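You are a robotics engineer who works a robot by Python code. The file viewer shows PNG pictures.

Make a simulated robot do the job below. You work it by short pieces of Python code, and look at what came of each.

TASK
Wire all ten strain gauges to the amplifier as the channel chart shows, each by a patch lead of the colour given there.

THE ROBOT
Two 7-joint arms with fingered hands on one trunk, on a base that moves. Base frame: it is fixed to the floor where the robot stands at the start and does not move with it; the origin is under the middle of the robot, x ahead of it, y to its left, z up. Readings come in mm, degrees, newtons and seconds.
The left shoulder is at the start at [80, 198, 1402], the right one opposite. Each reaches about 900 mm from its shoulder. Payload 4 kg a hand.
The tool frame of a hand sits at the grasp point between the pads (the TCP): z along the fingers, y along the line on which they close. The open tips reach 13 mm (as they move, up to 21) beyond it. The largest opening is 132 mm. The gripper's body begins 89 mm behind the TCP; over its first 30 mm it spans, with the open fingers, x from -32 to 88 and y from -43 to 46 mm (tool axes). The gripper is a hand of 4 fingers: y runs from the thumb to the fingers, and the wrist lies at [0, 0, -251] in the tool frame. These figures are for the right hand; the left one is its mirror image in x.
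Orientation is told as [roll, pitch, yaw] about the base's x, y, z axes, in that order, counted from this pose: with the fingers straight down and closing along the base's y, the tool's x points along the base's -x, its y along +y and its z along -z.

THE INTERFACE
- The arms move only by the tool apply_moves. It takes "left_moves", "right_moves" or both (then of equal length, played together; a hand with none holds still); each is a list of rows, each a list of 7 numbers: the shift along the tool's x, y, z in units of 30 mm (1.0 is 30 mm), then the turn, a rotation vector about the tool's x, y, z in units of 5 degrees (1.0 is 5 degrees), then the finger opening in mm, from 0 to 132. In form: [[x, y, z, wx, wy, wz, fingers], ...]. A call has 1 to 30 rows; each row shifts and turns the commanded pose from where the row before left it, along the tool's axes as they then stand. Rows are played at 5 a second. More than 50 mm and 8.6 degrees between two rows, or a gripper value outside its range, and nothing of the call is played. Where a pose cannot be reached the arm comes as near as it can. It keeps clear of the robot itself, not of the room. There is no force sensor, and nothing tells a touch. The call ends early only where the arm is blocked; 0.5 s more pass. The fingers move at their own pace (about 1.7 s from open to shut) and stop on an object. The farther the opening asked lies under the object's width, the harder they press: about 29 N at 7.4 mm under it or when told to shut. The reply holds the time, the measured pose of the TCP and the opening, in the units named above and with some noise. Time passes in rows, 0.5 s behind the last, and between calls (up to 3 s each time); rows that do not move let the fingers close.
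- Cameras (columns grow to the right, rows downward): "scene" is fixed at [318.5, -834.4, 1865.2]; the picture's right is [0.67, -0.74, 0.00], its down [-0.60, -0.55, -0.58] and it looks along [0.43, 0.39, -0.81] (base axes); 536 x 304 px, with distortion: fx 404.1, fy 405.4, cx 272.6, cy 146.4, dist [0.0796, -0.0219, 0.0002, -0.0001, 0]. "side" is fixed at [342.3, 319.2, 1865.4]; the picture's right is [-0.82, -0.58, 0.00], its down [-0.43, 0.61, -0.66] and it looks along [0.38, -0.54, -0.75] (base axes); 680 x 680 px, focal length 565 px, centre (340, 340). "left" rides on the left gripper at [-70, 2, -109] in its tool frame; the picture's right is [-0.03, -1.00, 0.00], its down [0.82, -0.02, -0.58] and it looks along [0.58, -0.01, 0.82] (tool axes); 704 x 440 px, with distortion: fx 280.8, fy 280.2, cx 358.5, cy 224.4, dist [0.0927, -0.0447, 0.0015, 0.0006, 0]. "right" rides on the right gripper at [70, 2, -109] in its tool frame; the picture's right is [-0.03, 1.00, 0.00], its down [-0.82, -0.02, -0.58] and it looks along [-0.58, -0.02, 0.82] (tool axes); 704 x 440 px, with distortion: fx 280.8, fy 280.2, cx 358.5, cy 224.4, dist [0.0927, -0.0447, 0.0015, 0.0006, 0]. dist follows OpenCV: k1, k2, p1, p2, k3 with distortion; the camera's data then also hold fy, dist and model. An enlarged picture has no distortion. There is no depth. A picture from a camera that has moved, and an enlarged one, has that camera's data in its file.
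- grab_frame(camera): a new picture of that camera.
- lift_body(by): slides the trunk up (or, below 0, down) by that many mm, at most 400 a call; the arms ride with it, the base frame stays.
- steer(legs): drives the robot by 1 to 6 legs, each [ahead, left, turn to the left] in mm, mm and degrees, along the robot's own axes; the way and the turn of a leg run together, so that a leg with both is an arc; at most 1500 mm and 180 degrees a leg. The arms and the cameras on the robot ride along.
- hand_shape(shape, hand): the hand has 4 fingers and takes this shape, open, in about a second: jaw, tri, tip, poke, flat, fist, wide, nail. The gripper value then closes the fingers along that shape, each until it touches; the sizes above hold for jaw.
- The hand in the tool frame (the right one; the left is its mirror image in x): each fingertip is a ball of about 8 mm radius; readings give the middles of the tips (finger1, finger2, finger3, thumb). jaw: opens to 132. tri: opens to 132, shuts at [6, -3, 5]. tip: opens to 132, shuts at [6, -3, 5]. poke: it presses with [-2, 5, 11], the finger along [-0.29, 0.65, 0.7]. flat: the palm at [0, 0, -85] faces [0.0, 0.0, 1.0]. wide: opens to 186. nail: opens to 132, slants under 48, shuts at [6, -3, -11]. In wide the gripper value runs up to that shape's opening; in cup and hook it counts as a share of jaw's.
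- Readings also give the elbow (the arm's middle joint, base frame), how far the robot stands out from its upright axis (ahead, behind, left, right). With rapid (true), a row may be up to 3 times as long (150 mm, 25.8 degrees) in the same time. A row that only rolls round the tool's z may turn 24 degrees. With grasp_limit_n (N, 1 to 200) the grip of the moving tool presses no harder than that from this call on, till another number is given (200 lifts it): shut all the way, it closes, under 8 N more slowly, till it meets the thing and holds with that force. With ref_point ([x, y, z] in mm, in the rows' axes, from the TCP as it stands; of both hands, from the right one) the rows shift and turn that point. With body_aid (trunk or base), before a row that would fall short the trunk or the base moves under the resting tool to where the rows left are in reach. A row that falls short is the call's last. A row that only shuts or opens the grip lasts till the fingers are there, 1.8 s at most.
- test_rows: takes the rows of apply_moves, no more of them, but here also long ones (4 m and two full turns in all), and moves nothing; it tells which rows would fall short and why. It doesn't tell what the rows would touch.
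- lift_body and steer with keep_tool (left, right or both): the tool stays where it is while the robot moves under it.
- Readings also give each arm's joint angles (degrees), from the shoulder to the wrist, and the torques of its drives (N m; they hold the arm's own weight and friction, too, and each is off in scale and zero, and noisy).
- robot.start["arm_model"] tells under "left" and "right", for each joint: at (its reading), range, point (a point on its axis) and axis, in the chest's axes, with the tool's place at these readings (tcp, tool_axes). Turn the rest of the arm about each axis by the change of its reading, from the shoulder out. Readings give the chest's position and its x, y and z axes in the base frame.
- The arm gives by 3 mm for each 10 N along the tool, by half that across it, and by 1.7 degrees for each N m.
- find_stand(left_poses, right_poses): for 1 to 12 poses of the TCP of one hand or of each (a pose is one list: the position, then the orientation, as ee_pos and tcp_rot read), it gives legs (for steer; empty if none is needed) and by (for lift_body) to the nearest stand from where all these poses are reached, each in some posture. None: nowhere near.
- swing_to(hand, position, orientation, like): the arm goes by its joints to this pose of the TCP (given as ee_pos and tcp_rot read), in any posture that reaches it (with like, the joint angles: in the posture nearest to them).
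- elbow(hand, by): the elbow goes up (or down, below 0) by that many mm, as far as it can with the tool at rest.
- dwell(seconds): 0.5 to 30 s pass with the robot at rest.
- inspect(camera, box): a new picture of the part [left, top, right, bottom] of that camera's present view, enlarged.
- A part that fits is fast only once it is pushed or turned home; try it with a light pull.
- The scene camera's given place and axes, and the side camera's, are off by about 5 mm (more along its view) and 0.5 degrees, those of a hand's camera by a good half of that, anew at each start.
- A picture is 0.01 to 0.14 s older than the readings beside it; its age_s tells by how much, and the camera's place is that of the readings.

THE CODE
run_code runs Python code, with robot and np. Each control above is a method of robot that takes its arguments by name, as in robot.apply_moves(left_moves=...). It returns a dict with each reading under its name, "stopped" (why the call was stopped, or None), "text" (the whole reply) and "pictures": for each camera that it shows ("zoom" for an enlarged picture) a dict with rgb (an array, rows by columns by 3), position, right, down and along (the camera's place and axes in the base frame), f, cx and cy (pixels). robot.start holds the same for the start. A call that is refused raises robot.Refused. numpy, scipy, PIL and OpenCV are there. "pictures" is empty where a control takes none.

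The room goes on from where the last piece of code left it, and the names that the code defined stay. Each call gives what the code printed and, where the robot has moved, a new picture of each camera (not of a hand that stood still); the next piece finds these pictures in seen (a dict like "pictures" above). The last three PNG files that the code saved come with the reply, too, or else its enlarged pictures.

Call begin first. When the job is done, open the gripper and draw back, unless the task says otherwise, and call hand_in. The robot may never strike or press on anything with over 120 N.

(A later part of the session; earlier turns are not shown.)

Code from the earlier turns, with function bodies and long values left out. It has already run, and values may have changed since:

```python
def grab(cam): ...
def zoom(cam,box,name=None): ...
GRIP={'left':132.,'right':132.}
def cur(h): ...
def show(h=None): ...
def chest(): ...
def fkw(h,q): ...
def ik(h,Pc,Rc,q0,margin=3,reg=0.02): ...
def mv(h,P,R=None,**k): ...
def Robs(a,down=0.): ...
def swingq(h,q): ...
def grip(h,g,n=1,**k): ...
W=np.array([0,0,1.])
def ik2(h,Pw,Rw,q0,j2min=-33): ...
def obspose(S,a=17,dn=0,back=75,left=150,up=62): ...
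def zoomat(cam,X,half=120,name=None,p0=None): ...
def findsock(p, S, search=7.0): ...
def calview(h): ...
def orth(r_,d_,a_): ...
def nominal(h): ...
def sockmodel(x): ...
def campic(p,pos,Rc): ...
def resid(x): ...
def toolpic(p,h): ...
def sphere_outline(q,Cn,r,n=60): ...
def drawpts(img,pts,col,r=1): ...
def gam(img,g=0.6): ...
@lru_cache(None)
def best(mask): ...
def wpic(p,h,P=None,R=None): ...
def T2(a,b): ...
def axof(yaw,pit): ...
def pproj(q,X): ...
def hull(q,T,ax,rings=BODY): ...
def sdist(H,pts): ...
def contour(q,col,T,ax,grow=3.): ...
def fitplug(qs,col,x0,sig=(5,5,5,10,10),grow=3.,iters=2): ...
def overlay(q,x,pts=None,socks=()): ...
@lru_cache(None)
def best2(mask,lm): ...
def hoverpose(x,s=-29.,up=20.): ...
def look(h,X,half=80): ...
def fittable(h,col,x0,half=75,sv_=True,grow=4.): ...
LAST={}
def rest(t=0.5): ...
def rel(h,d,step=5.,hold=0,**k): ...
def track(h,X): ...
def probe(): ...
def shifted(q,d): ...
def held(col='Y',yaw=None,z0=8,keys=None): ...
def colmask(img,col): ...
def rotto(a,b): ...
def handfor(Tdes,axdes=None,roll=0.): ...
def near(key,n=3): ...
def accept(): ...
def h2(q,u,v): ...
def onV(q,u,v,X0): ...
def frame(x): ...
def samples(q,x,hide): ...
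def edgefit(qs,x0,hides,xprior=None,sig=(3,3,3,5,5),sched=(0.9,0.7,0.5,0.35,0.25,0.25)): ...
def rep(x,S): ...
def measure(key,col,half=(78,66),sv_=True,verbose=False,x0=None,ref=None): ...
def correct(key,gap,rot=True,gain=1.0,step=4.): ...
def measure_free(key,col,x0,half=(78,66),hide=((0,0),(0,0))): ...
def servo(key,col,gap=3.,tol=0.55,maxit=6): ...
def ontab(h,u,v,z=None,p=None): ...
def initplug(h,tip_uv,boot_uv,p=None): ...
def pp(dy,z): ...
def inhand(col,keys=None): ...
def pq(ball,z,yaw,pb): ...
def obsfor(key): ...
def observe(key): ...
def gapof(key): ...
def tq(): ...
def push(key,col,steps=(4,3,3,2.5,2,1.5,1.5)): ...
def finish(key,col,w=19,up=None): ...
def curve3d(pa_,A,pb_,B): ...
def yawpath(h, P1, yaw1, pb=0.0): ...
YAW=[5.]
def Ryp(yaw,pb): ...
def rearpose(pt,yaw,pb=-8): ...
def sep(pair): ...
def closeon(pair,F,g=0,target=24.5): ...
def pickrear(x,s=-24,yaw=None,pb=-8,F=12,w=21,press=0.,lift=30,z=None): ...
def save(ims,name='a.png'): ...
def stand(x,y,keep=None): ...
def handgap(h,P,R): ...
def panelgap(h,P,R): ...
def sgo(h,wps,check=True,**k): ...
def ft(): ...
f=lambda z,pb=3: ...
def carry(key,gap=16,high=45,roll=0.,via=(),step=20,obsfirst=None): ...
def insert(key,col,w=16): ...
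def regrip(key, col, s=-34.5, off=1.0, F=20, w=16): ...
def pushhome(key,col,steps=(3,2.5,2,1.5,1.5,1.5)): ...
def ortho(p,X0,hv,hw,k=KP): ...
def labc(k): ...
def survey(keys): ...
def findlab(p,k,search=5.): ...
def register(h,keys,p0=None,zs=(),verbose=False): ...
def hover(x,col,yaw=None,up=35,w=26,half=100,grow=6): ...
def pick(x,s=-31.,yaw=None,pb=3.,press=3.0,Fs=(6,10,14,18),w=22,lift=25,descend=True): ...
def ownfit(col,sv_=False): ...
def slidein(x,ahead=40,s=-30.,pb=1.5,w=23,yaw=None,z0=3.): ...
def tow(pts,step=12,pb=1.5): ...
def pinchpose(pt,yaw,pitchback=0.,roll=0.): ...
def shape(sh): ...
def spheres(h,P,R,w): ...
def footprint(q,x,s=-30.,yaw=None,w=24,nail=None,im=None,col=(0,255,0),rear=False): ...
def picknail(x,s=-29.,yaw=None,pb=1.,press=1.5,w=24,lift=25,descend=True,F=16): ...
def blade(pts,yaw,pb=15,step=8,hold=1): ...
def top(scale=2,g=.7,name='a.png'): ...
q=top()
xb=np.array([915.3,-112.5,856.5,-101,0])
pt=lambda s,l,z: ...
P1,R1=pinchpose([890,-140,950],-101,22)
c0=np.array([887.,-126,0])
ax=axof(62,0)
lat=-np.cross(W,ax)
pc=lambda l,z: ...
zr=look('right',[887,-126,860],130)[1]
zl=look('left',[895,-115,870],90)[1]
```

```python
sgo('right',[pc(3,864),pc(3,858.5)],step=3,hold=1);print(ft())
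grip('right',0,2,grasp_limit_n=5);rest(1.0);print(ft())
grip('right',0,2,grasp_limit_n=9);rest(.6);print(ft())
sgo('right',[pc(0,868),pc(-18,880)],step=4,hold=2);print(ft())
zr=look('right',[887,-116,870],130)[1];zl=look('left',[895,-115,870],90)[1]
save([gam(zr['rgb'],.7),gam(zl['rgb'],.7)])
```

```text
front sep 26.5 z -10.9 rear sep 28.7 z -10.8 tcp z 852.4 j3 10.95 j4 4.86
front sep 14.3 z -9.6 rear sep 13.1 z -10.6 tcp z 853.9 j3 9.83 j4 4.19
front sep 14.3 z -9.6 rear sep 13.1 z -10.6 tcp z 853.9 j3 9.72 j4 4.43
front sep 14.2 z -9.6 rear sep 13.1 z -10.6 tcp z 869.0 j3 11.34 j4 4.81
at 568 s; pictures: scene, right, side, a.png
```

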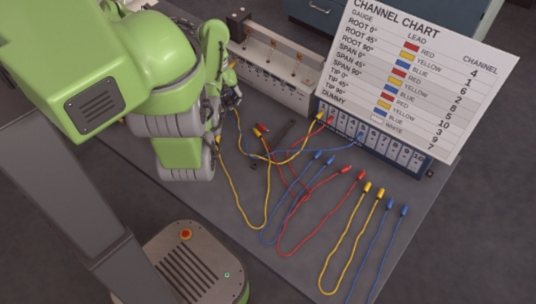

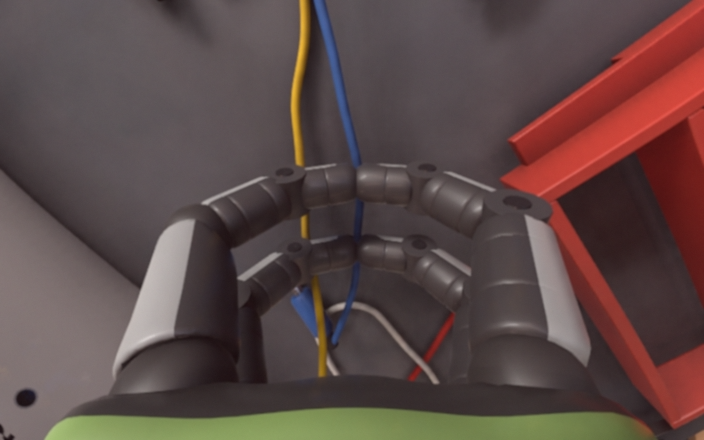

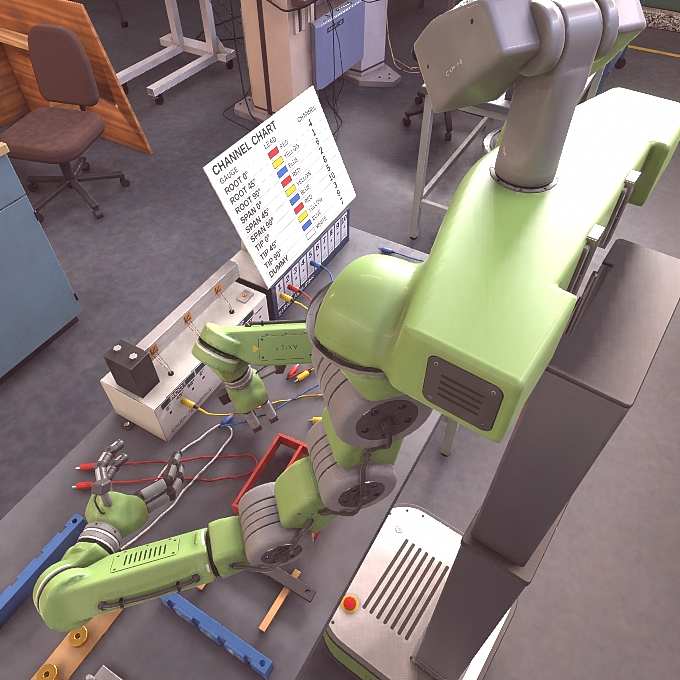

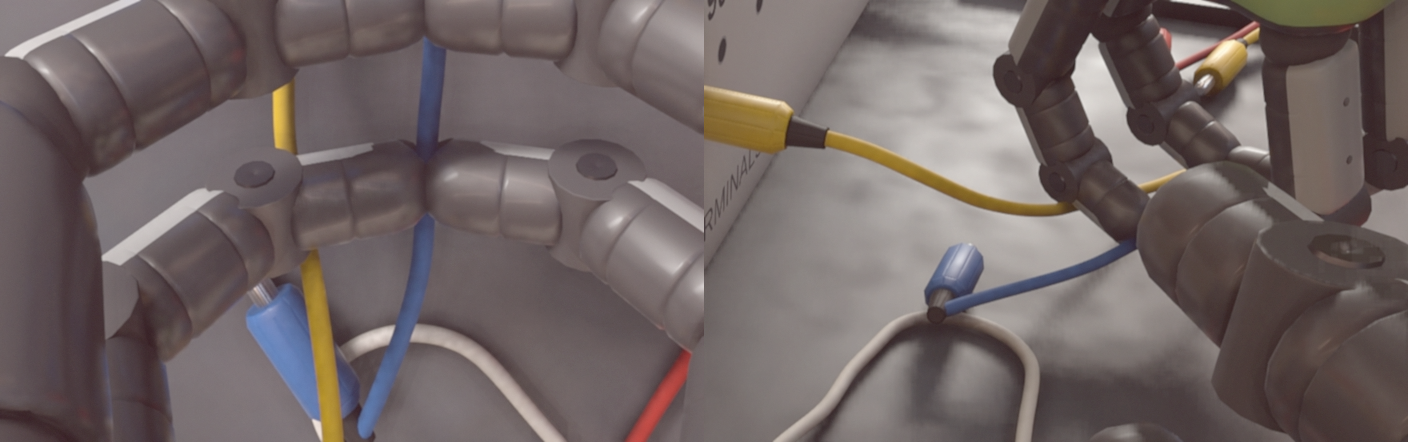

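```python
sgo('right',[pinchpose([866,-122,915],62,12),pinchpose([835,-140,925],50,12),pinchpose([815,-160,925],40,12)],step=6,hold=3);YAW[0]=40;print(ft())
zr=look('right',[870,-120,870],130)[1];zl=look('left',[870,-120,880],110)[1]
save([gam(zr['rgb'],.7),gam(zl['rgb'],.7)])
```

```text
front sep 14.2 z -9.6 rear sep 13.1 z -10.6 tcp z 919.3 j3 10.86 j4 5.12
at 576 s; pictures: scene, right, side, a.png
```

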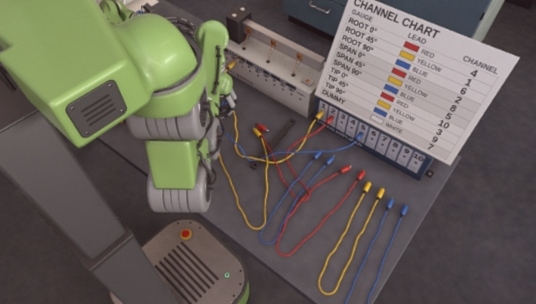

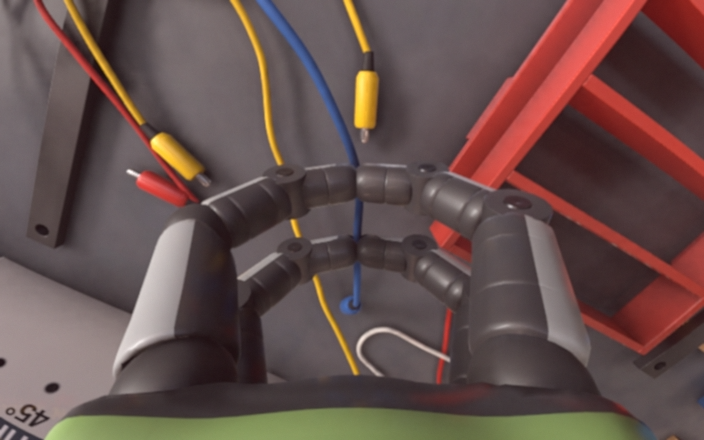

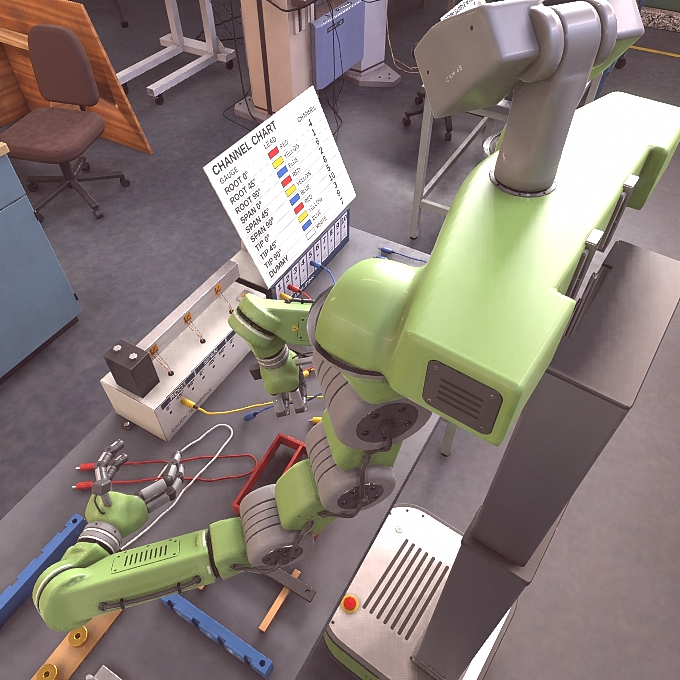

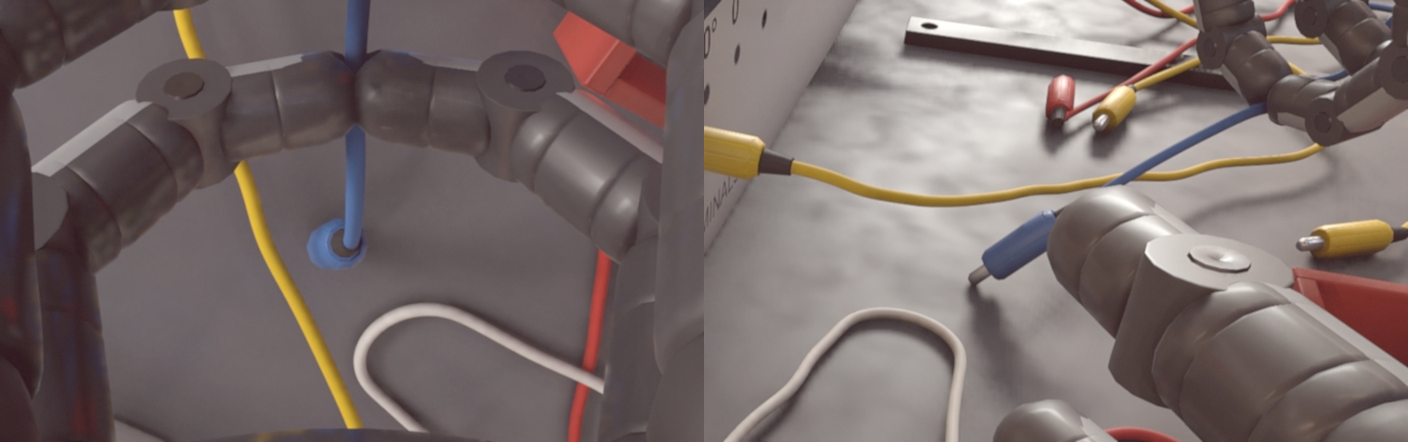

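```python
sgo('right',[pinchpose([830,-160,990],35,12),pinchpose([890,-185,1000],12,10)],step=10,hold=5);YAW[0]=12;print(ft())
zr=look('right',[940,-175,920],130)[1];zl=look('left',[935,-175,925],130)[1]
save([gam(zr['rgb'],.7),gam(zl['rgb'],.7)])
```

```text
front sep 12.9 z -8.9 rear sep 13.1 z -10.6 tcp z 990.6 j3 11.92 j4 4.93
at 583 s; pictures: scene, right, side, a.png
```

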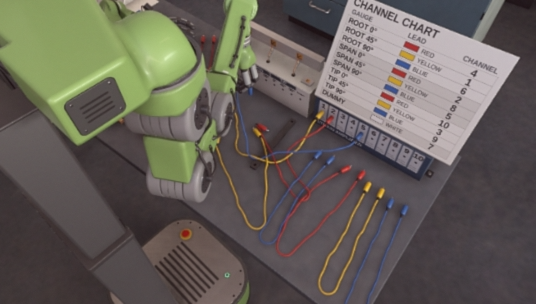

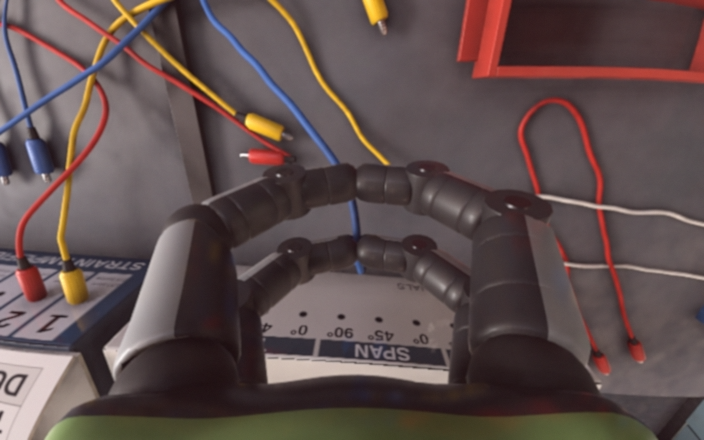

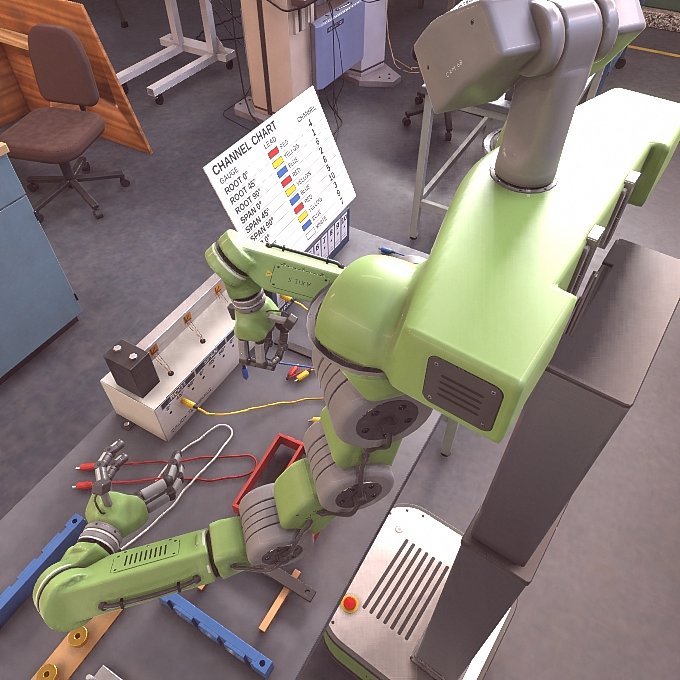

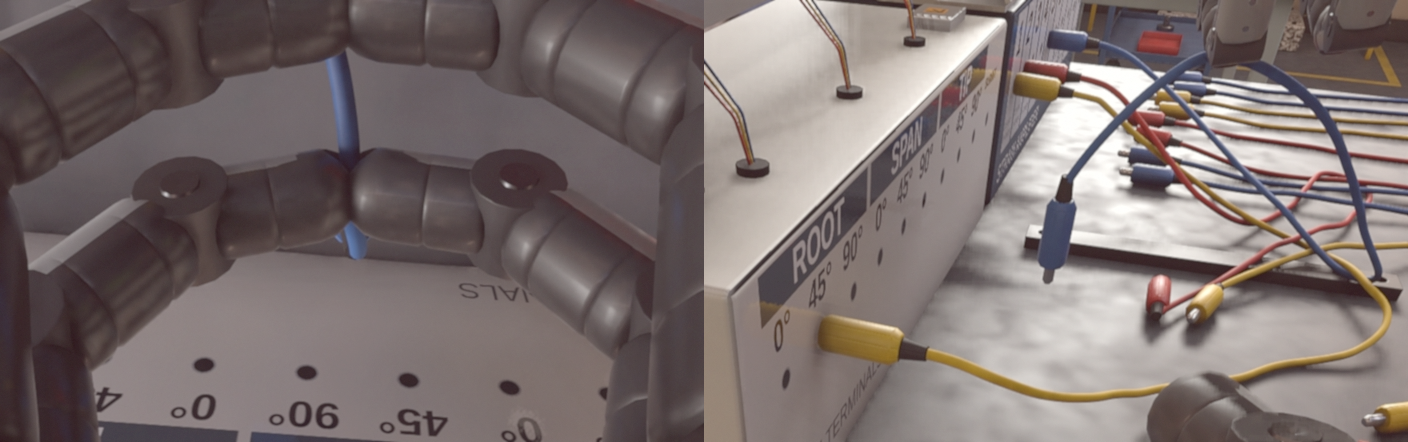

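```python
sgo('right',[pinchpose([893,-185,953],12,10),pinchpose([870,-188,935],12,10),pinchpose([850,-191,910],12,10),pinchpose([838,-193,885],12,10),pinchpose([834,-194,872],12,10)],step=7,hold=3);print(ft())
grip('right',24,2,grasp_limit_n=200)
sgo('right',[pinchpose([834,-194,920],12,5),pinchpose([915,-180,935],12,3)],step=12,hold=3)
q=top()
```

```text
front sep 12.9 z -8.9 rear sep 13.1 z -10.6 tcp z 867.6 j3 10.92 j4 5.25
at 596 s; pictures: scene, right, side, a.png
```

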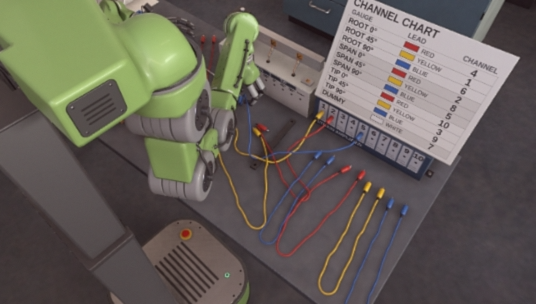

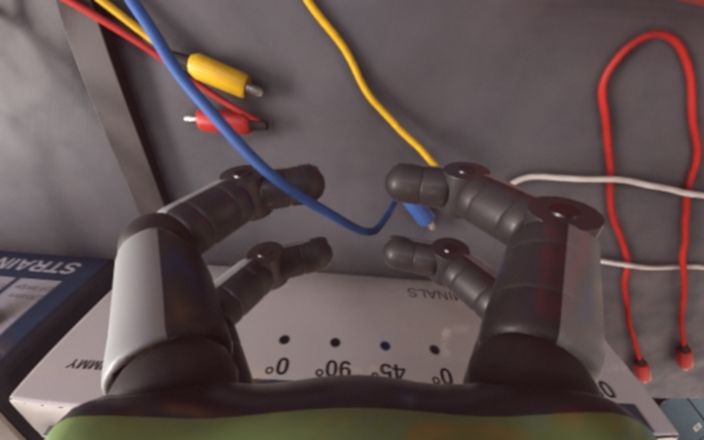

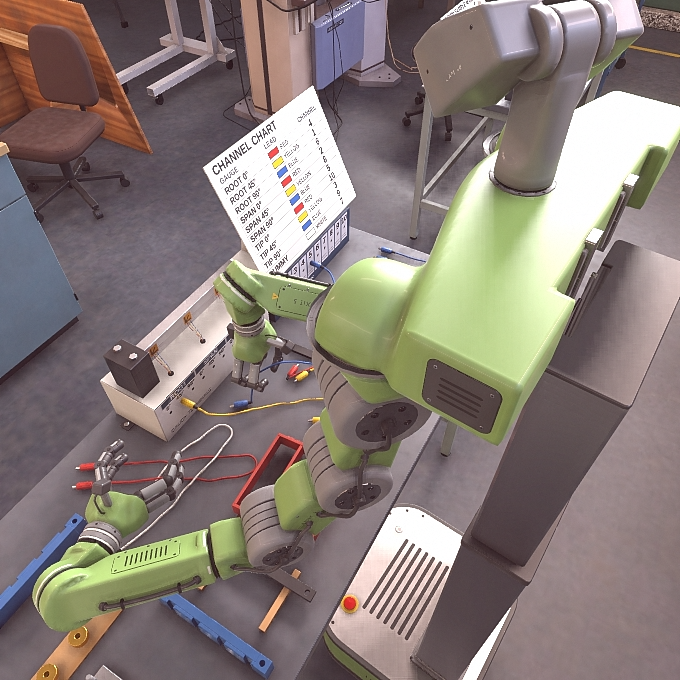

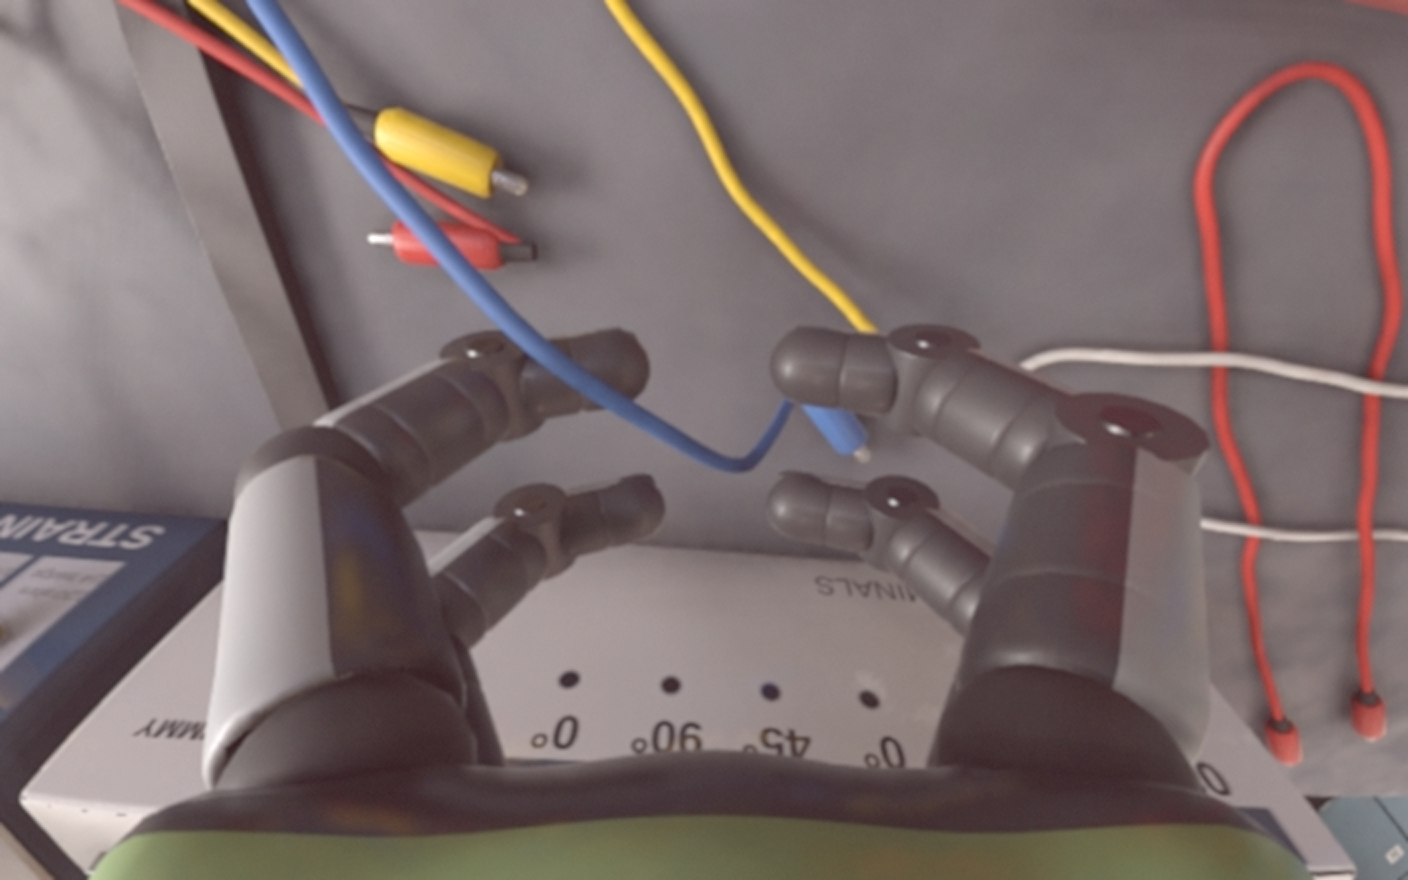

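```python
sgo('right',[pinchpose([880,-188,925],12,5),pinchpose([845,-195,890],12,5)],step=10,hold=1)
grip('right',64,2);rest(.5)
sgo('right',[pinchpose([845,-205,895],12,5),pinchpose([850,-205,930],12,3)],step=8,hold=3)
q=top()
```

```text
at 602 s; pictures: scene, right, side, a.png
```

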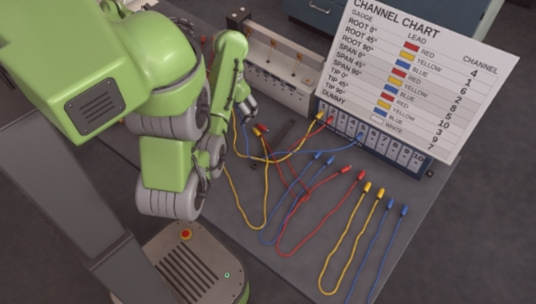

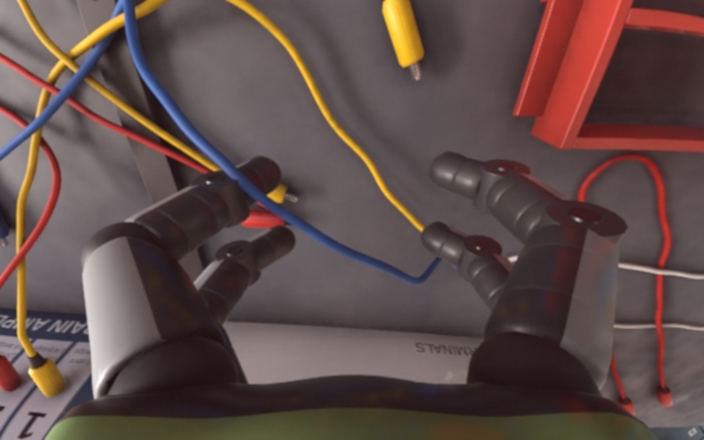

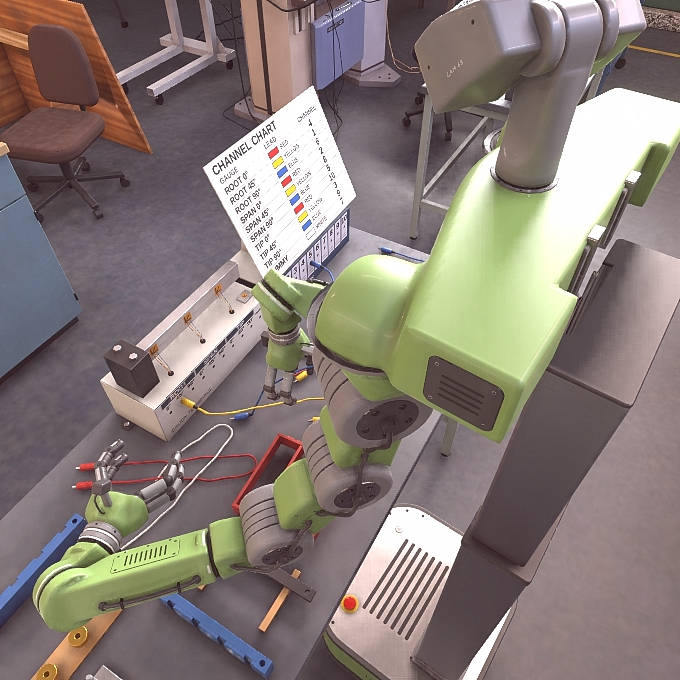

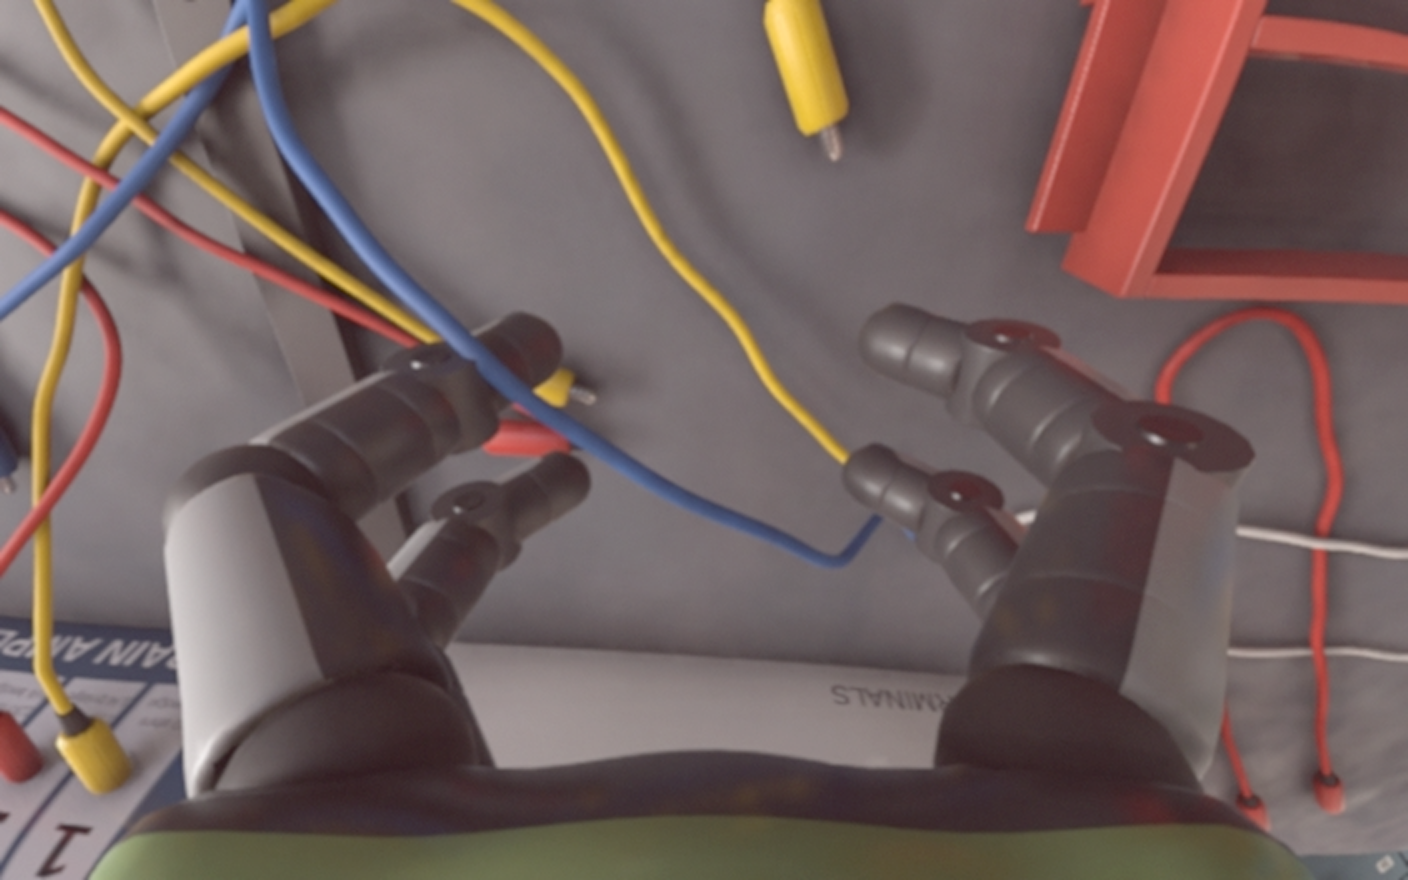

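```python
sgo('right',[pinchpose([850,-232,935],12,3)],step=8,hold=0)
shape('jaw');rest(.5)
P,R=cur('right');sgo('right',[(P+[0,-10,25],R)],step=8,hold=2)
q=top()
```

```text
at 607 s; pictures: scene, right, side, a.png
```

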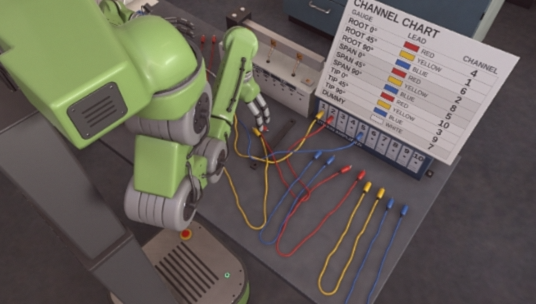

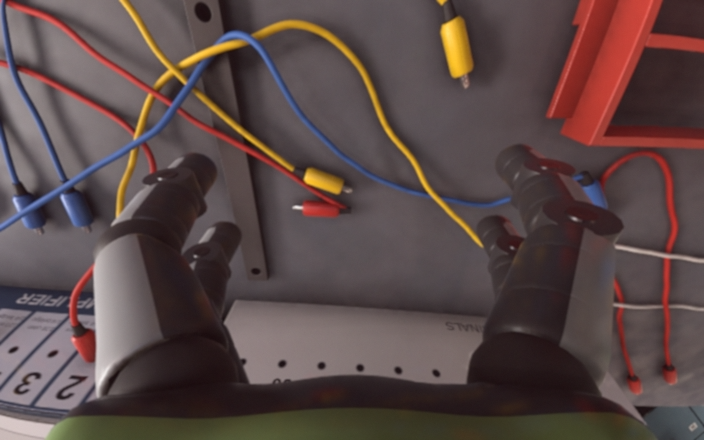

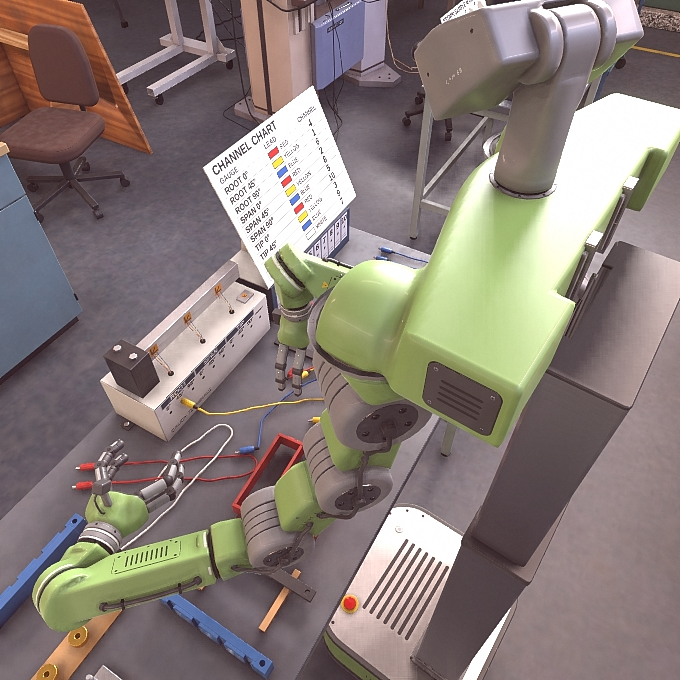

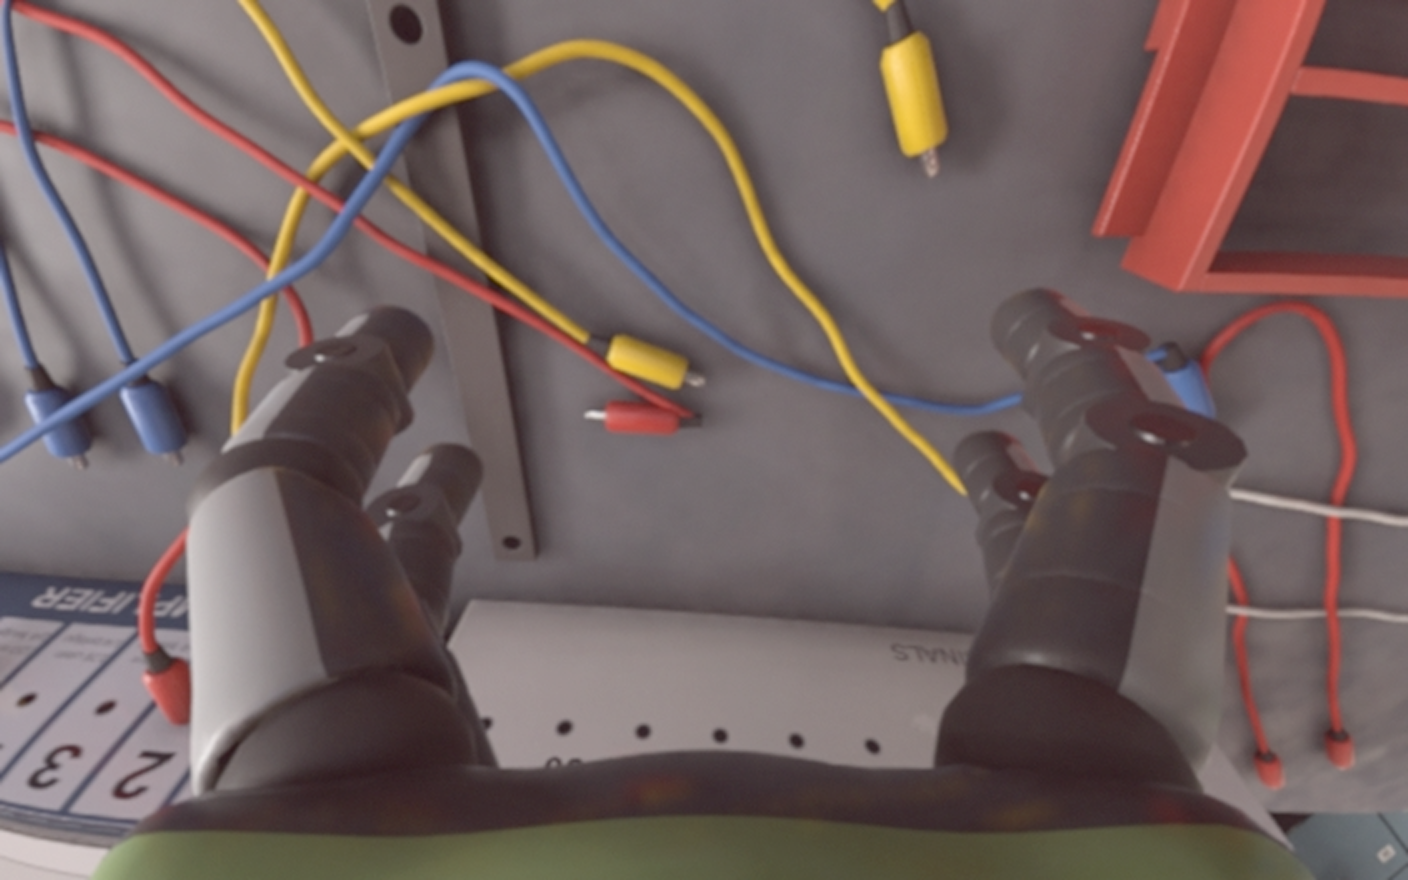

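```python
P,R=cur('right');sgo('right',[(P+[0,0,15],R)],g=50,step=8,hold=0)
shape('nail')
sgo('right',[pinchpose([860,-85,965],12,0)],g=50,step=20,hold=3)
q=top();zl=look('left',[840,-70,860],110)[1];save([gam(zl['rgb'],.7)],'b.png')
```

```text
at 611 s; pictures: scene, right, side, a.png, b.png
```

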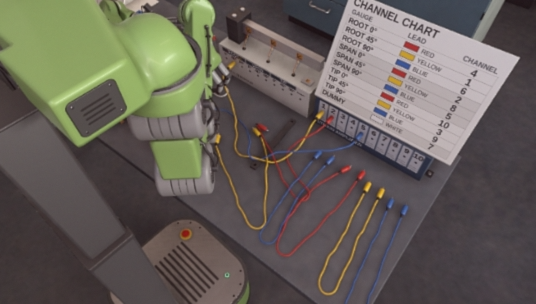

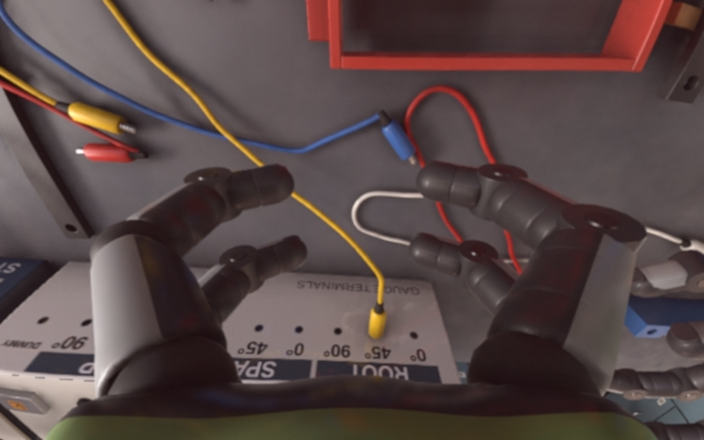

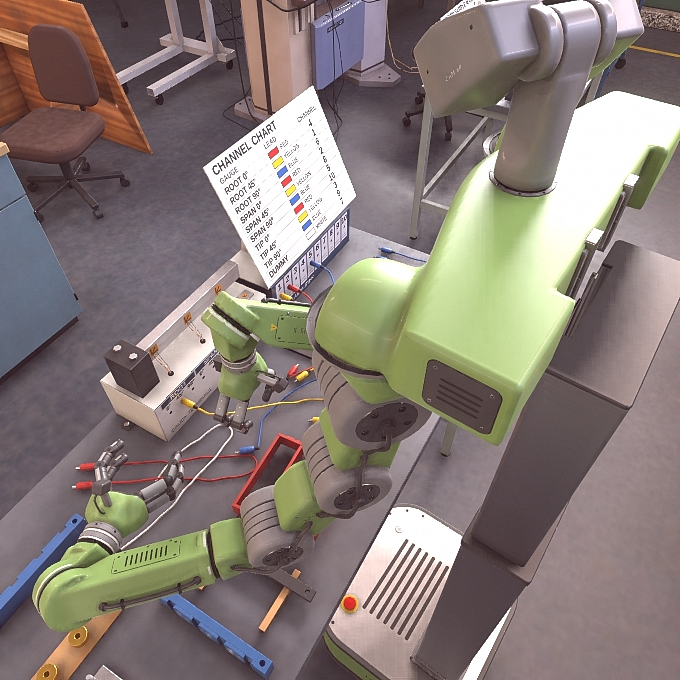

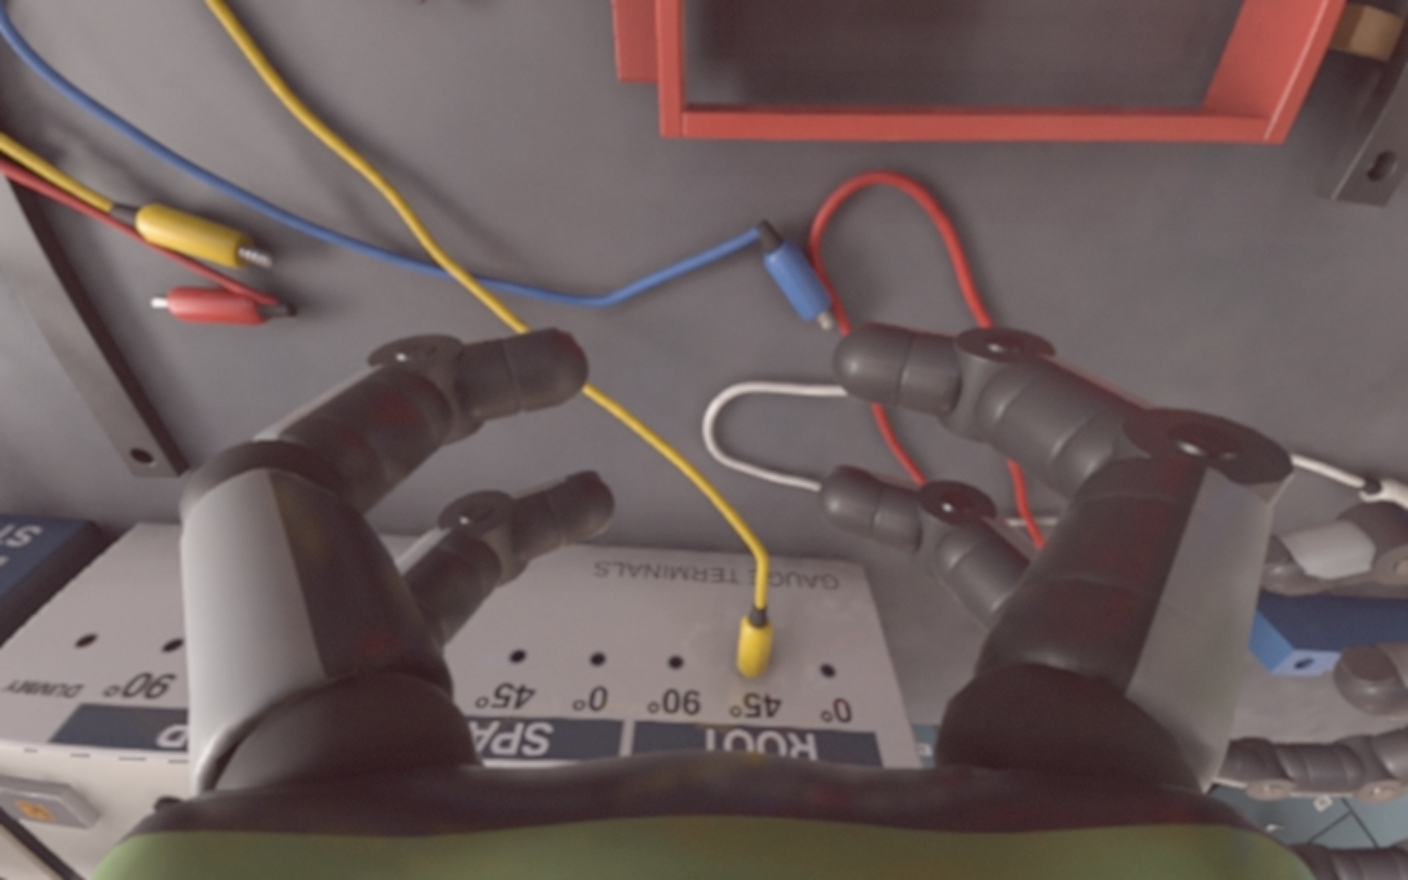

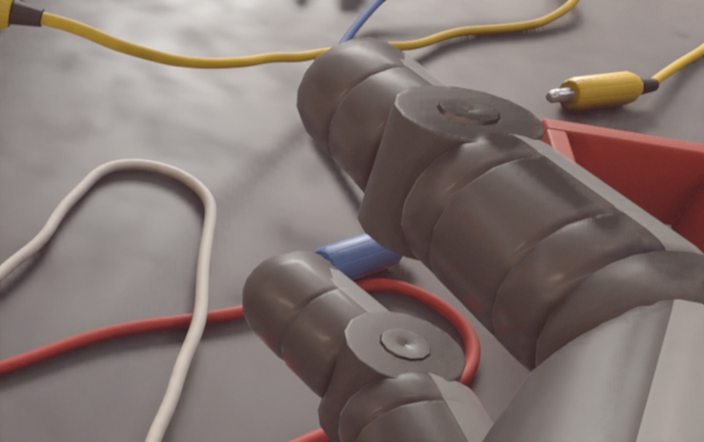

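```python
sgo('right',[pinchpose([880,-200,975],12,0)],g=40,step=25,hold=0);YAW[0]=12
P1,R1=pinchpose([895,-290,930],-85,8)
sgo('right',yawpath('right',[P1[0],P1[1],960],-85,8)+[(P1,R1)],g=50,step=20,astep=8,hold=3)
q=top();zl=look('left',[885,-280,860],70)[1];save([gam(zl['rgb'],.7)],'b.png');show('right')
```

```text
right [892.4, -272.1, 920.4] [0.0, 7.6, -84.7] w 49.8 q [-16.1, -16.2, 52.1, 76.0, 131.8, 143.0, 137.3] el [609.2, -388.3, 1089.3]
base [452.3, -210.6, -0.2] chest [454.3, -210.9, 1365.3] t 616.5
at 617 s; pictures: scene, right, side, a.png, b.png
```

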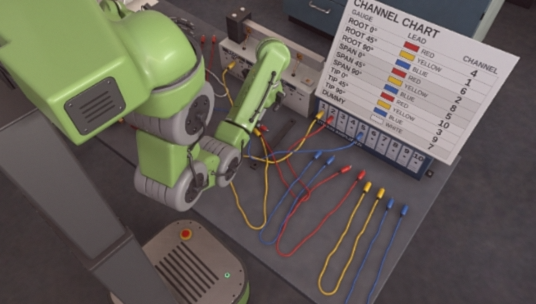

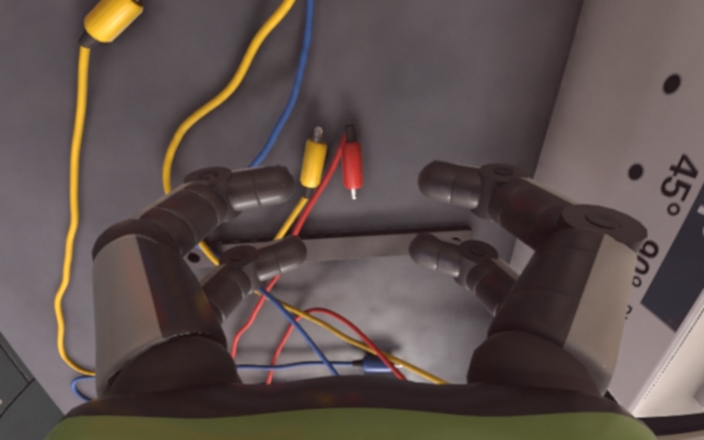

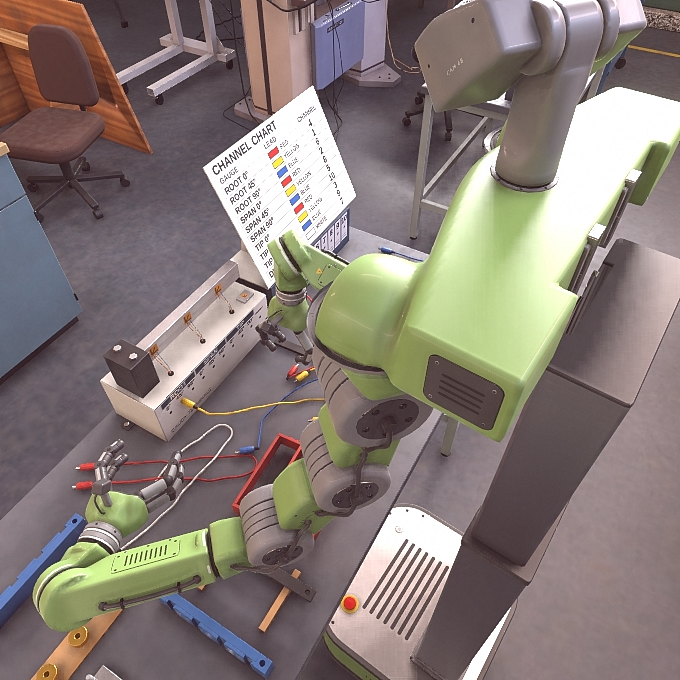

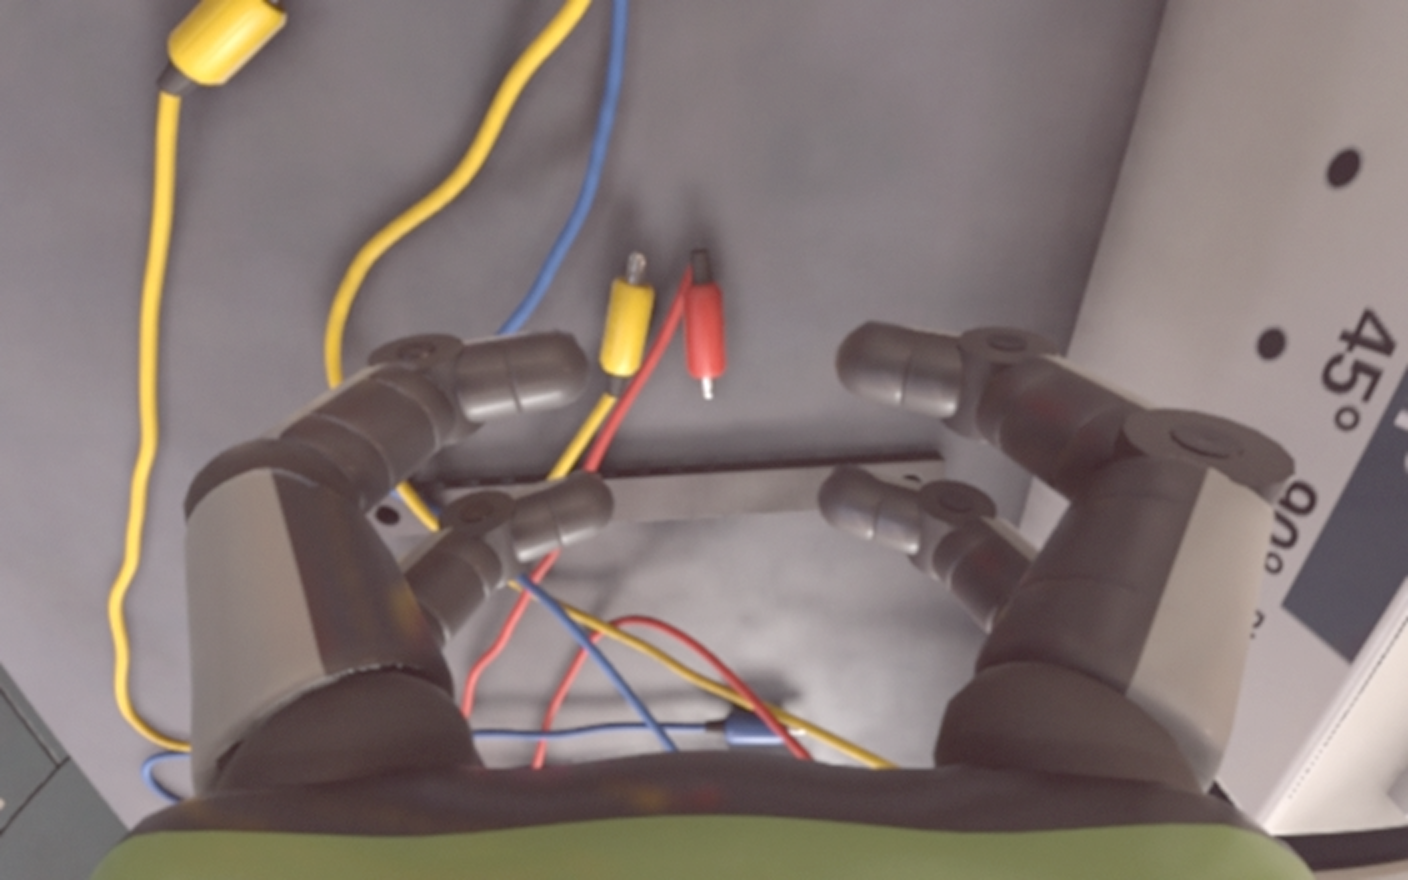

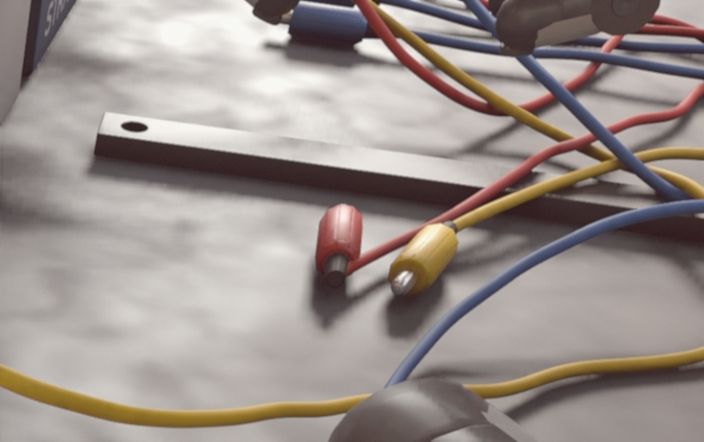

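```python
x0=initplug('right',(354,199),(349.5,126),q);print(x0)
xr=fittable('right','R',x0,half=60,sv_=False,grow=3)
ax=axof(xr[3],0)
f=lambda s,z,l=0:pinchpose([*(xr[:3]+s*ax+l*np.cross(W,ax))[:2],z],xr[3],24)
sgo('right',[f(10,905)],g=16,step=10,hold=5)
sgo('right',[f(10,868),f(8,862.5)],step=5,hold=1);print(ft());a=gam(zoom('right',[190,70,530,320])['rgb'],.7)
sgo('right',[f(-14,862.5)],step=3,hold=2);print(ft());YAW[0]=xr[3]
zl=look('left',[885,-280,860],60)[1]
save([a,gam(zoom('right',[190,70,530,320])['rgb'],.7)]);save([LAST['tab'],gam(zl['rgb'],.7)],'b.png')
```

```text
[ 891.11 -293.1   855.2   -83.52    0.  ]
table fit [ 891.12 -292.77  855.2   -83.81   -0.  ] [44.]
front sep 32.2 z -11.4 rear sep 32.4 z -10.7 tcp z 859.8 j3 9.53 j4 5.05
front sep 32.2 z -11.4 rear sep 32.4 z -10.7 tcp z 861.0 j3 9.39 j4 5.53
at 623 s; pictures: scene, right, side, a.png, b.png
```

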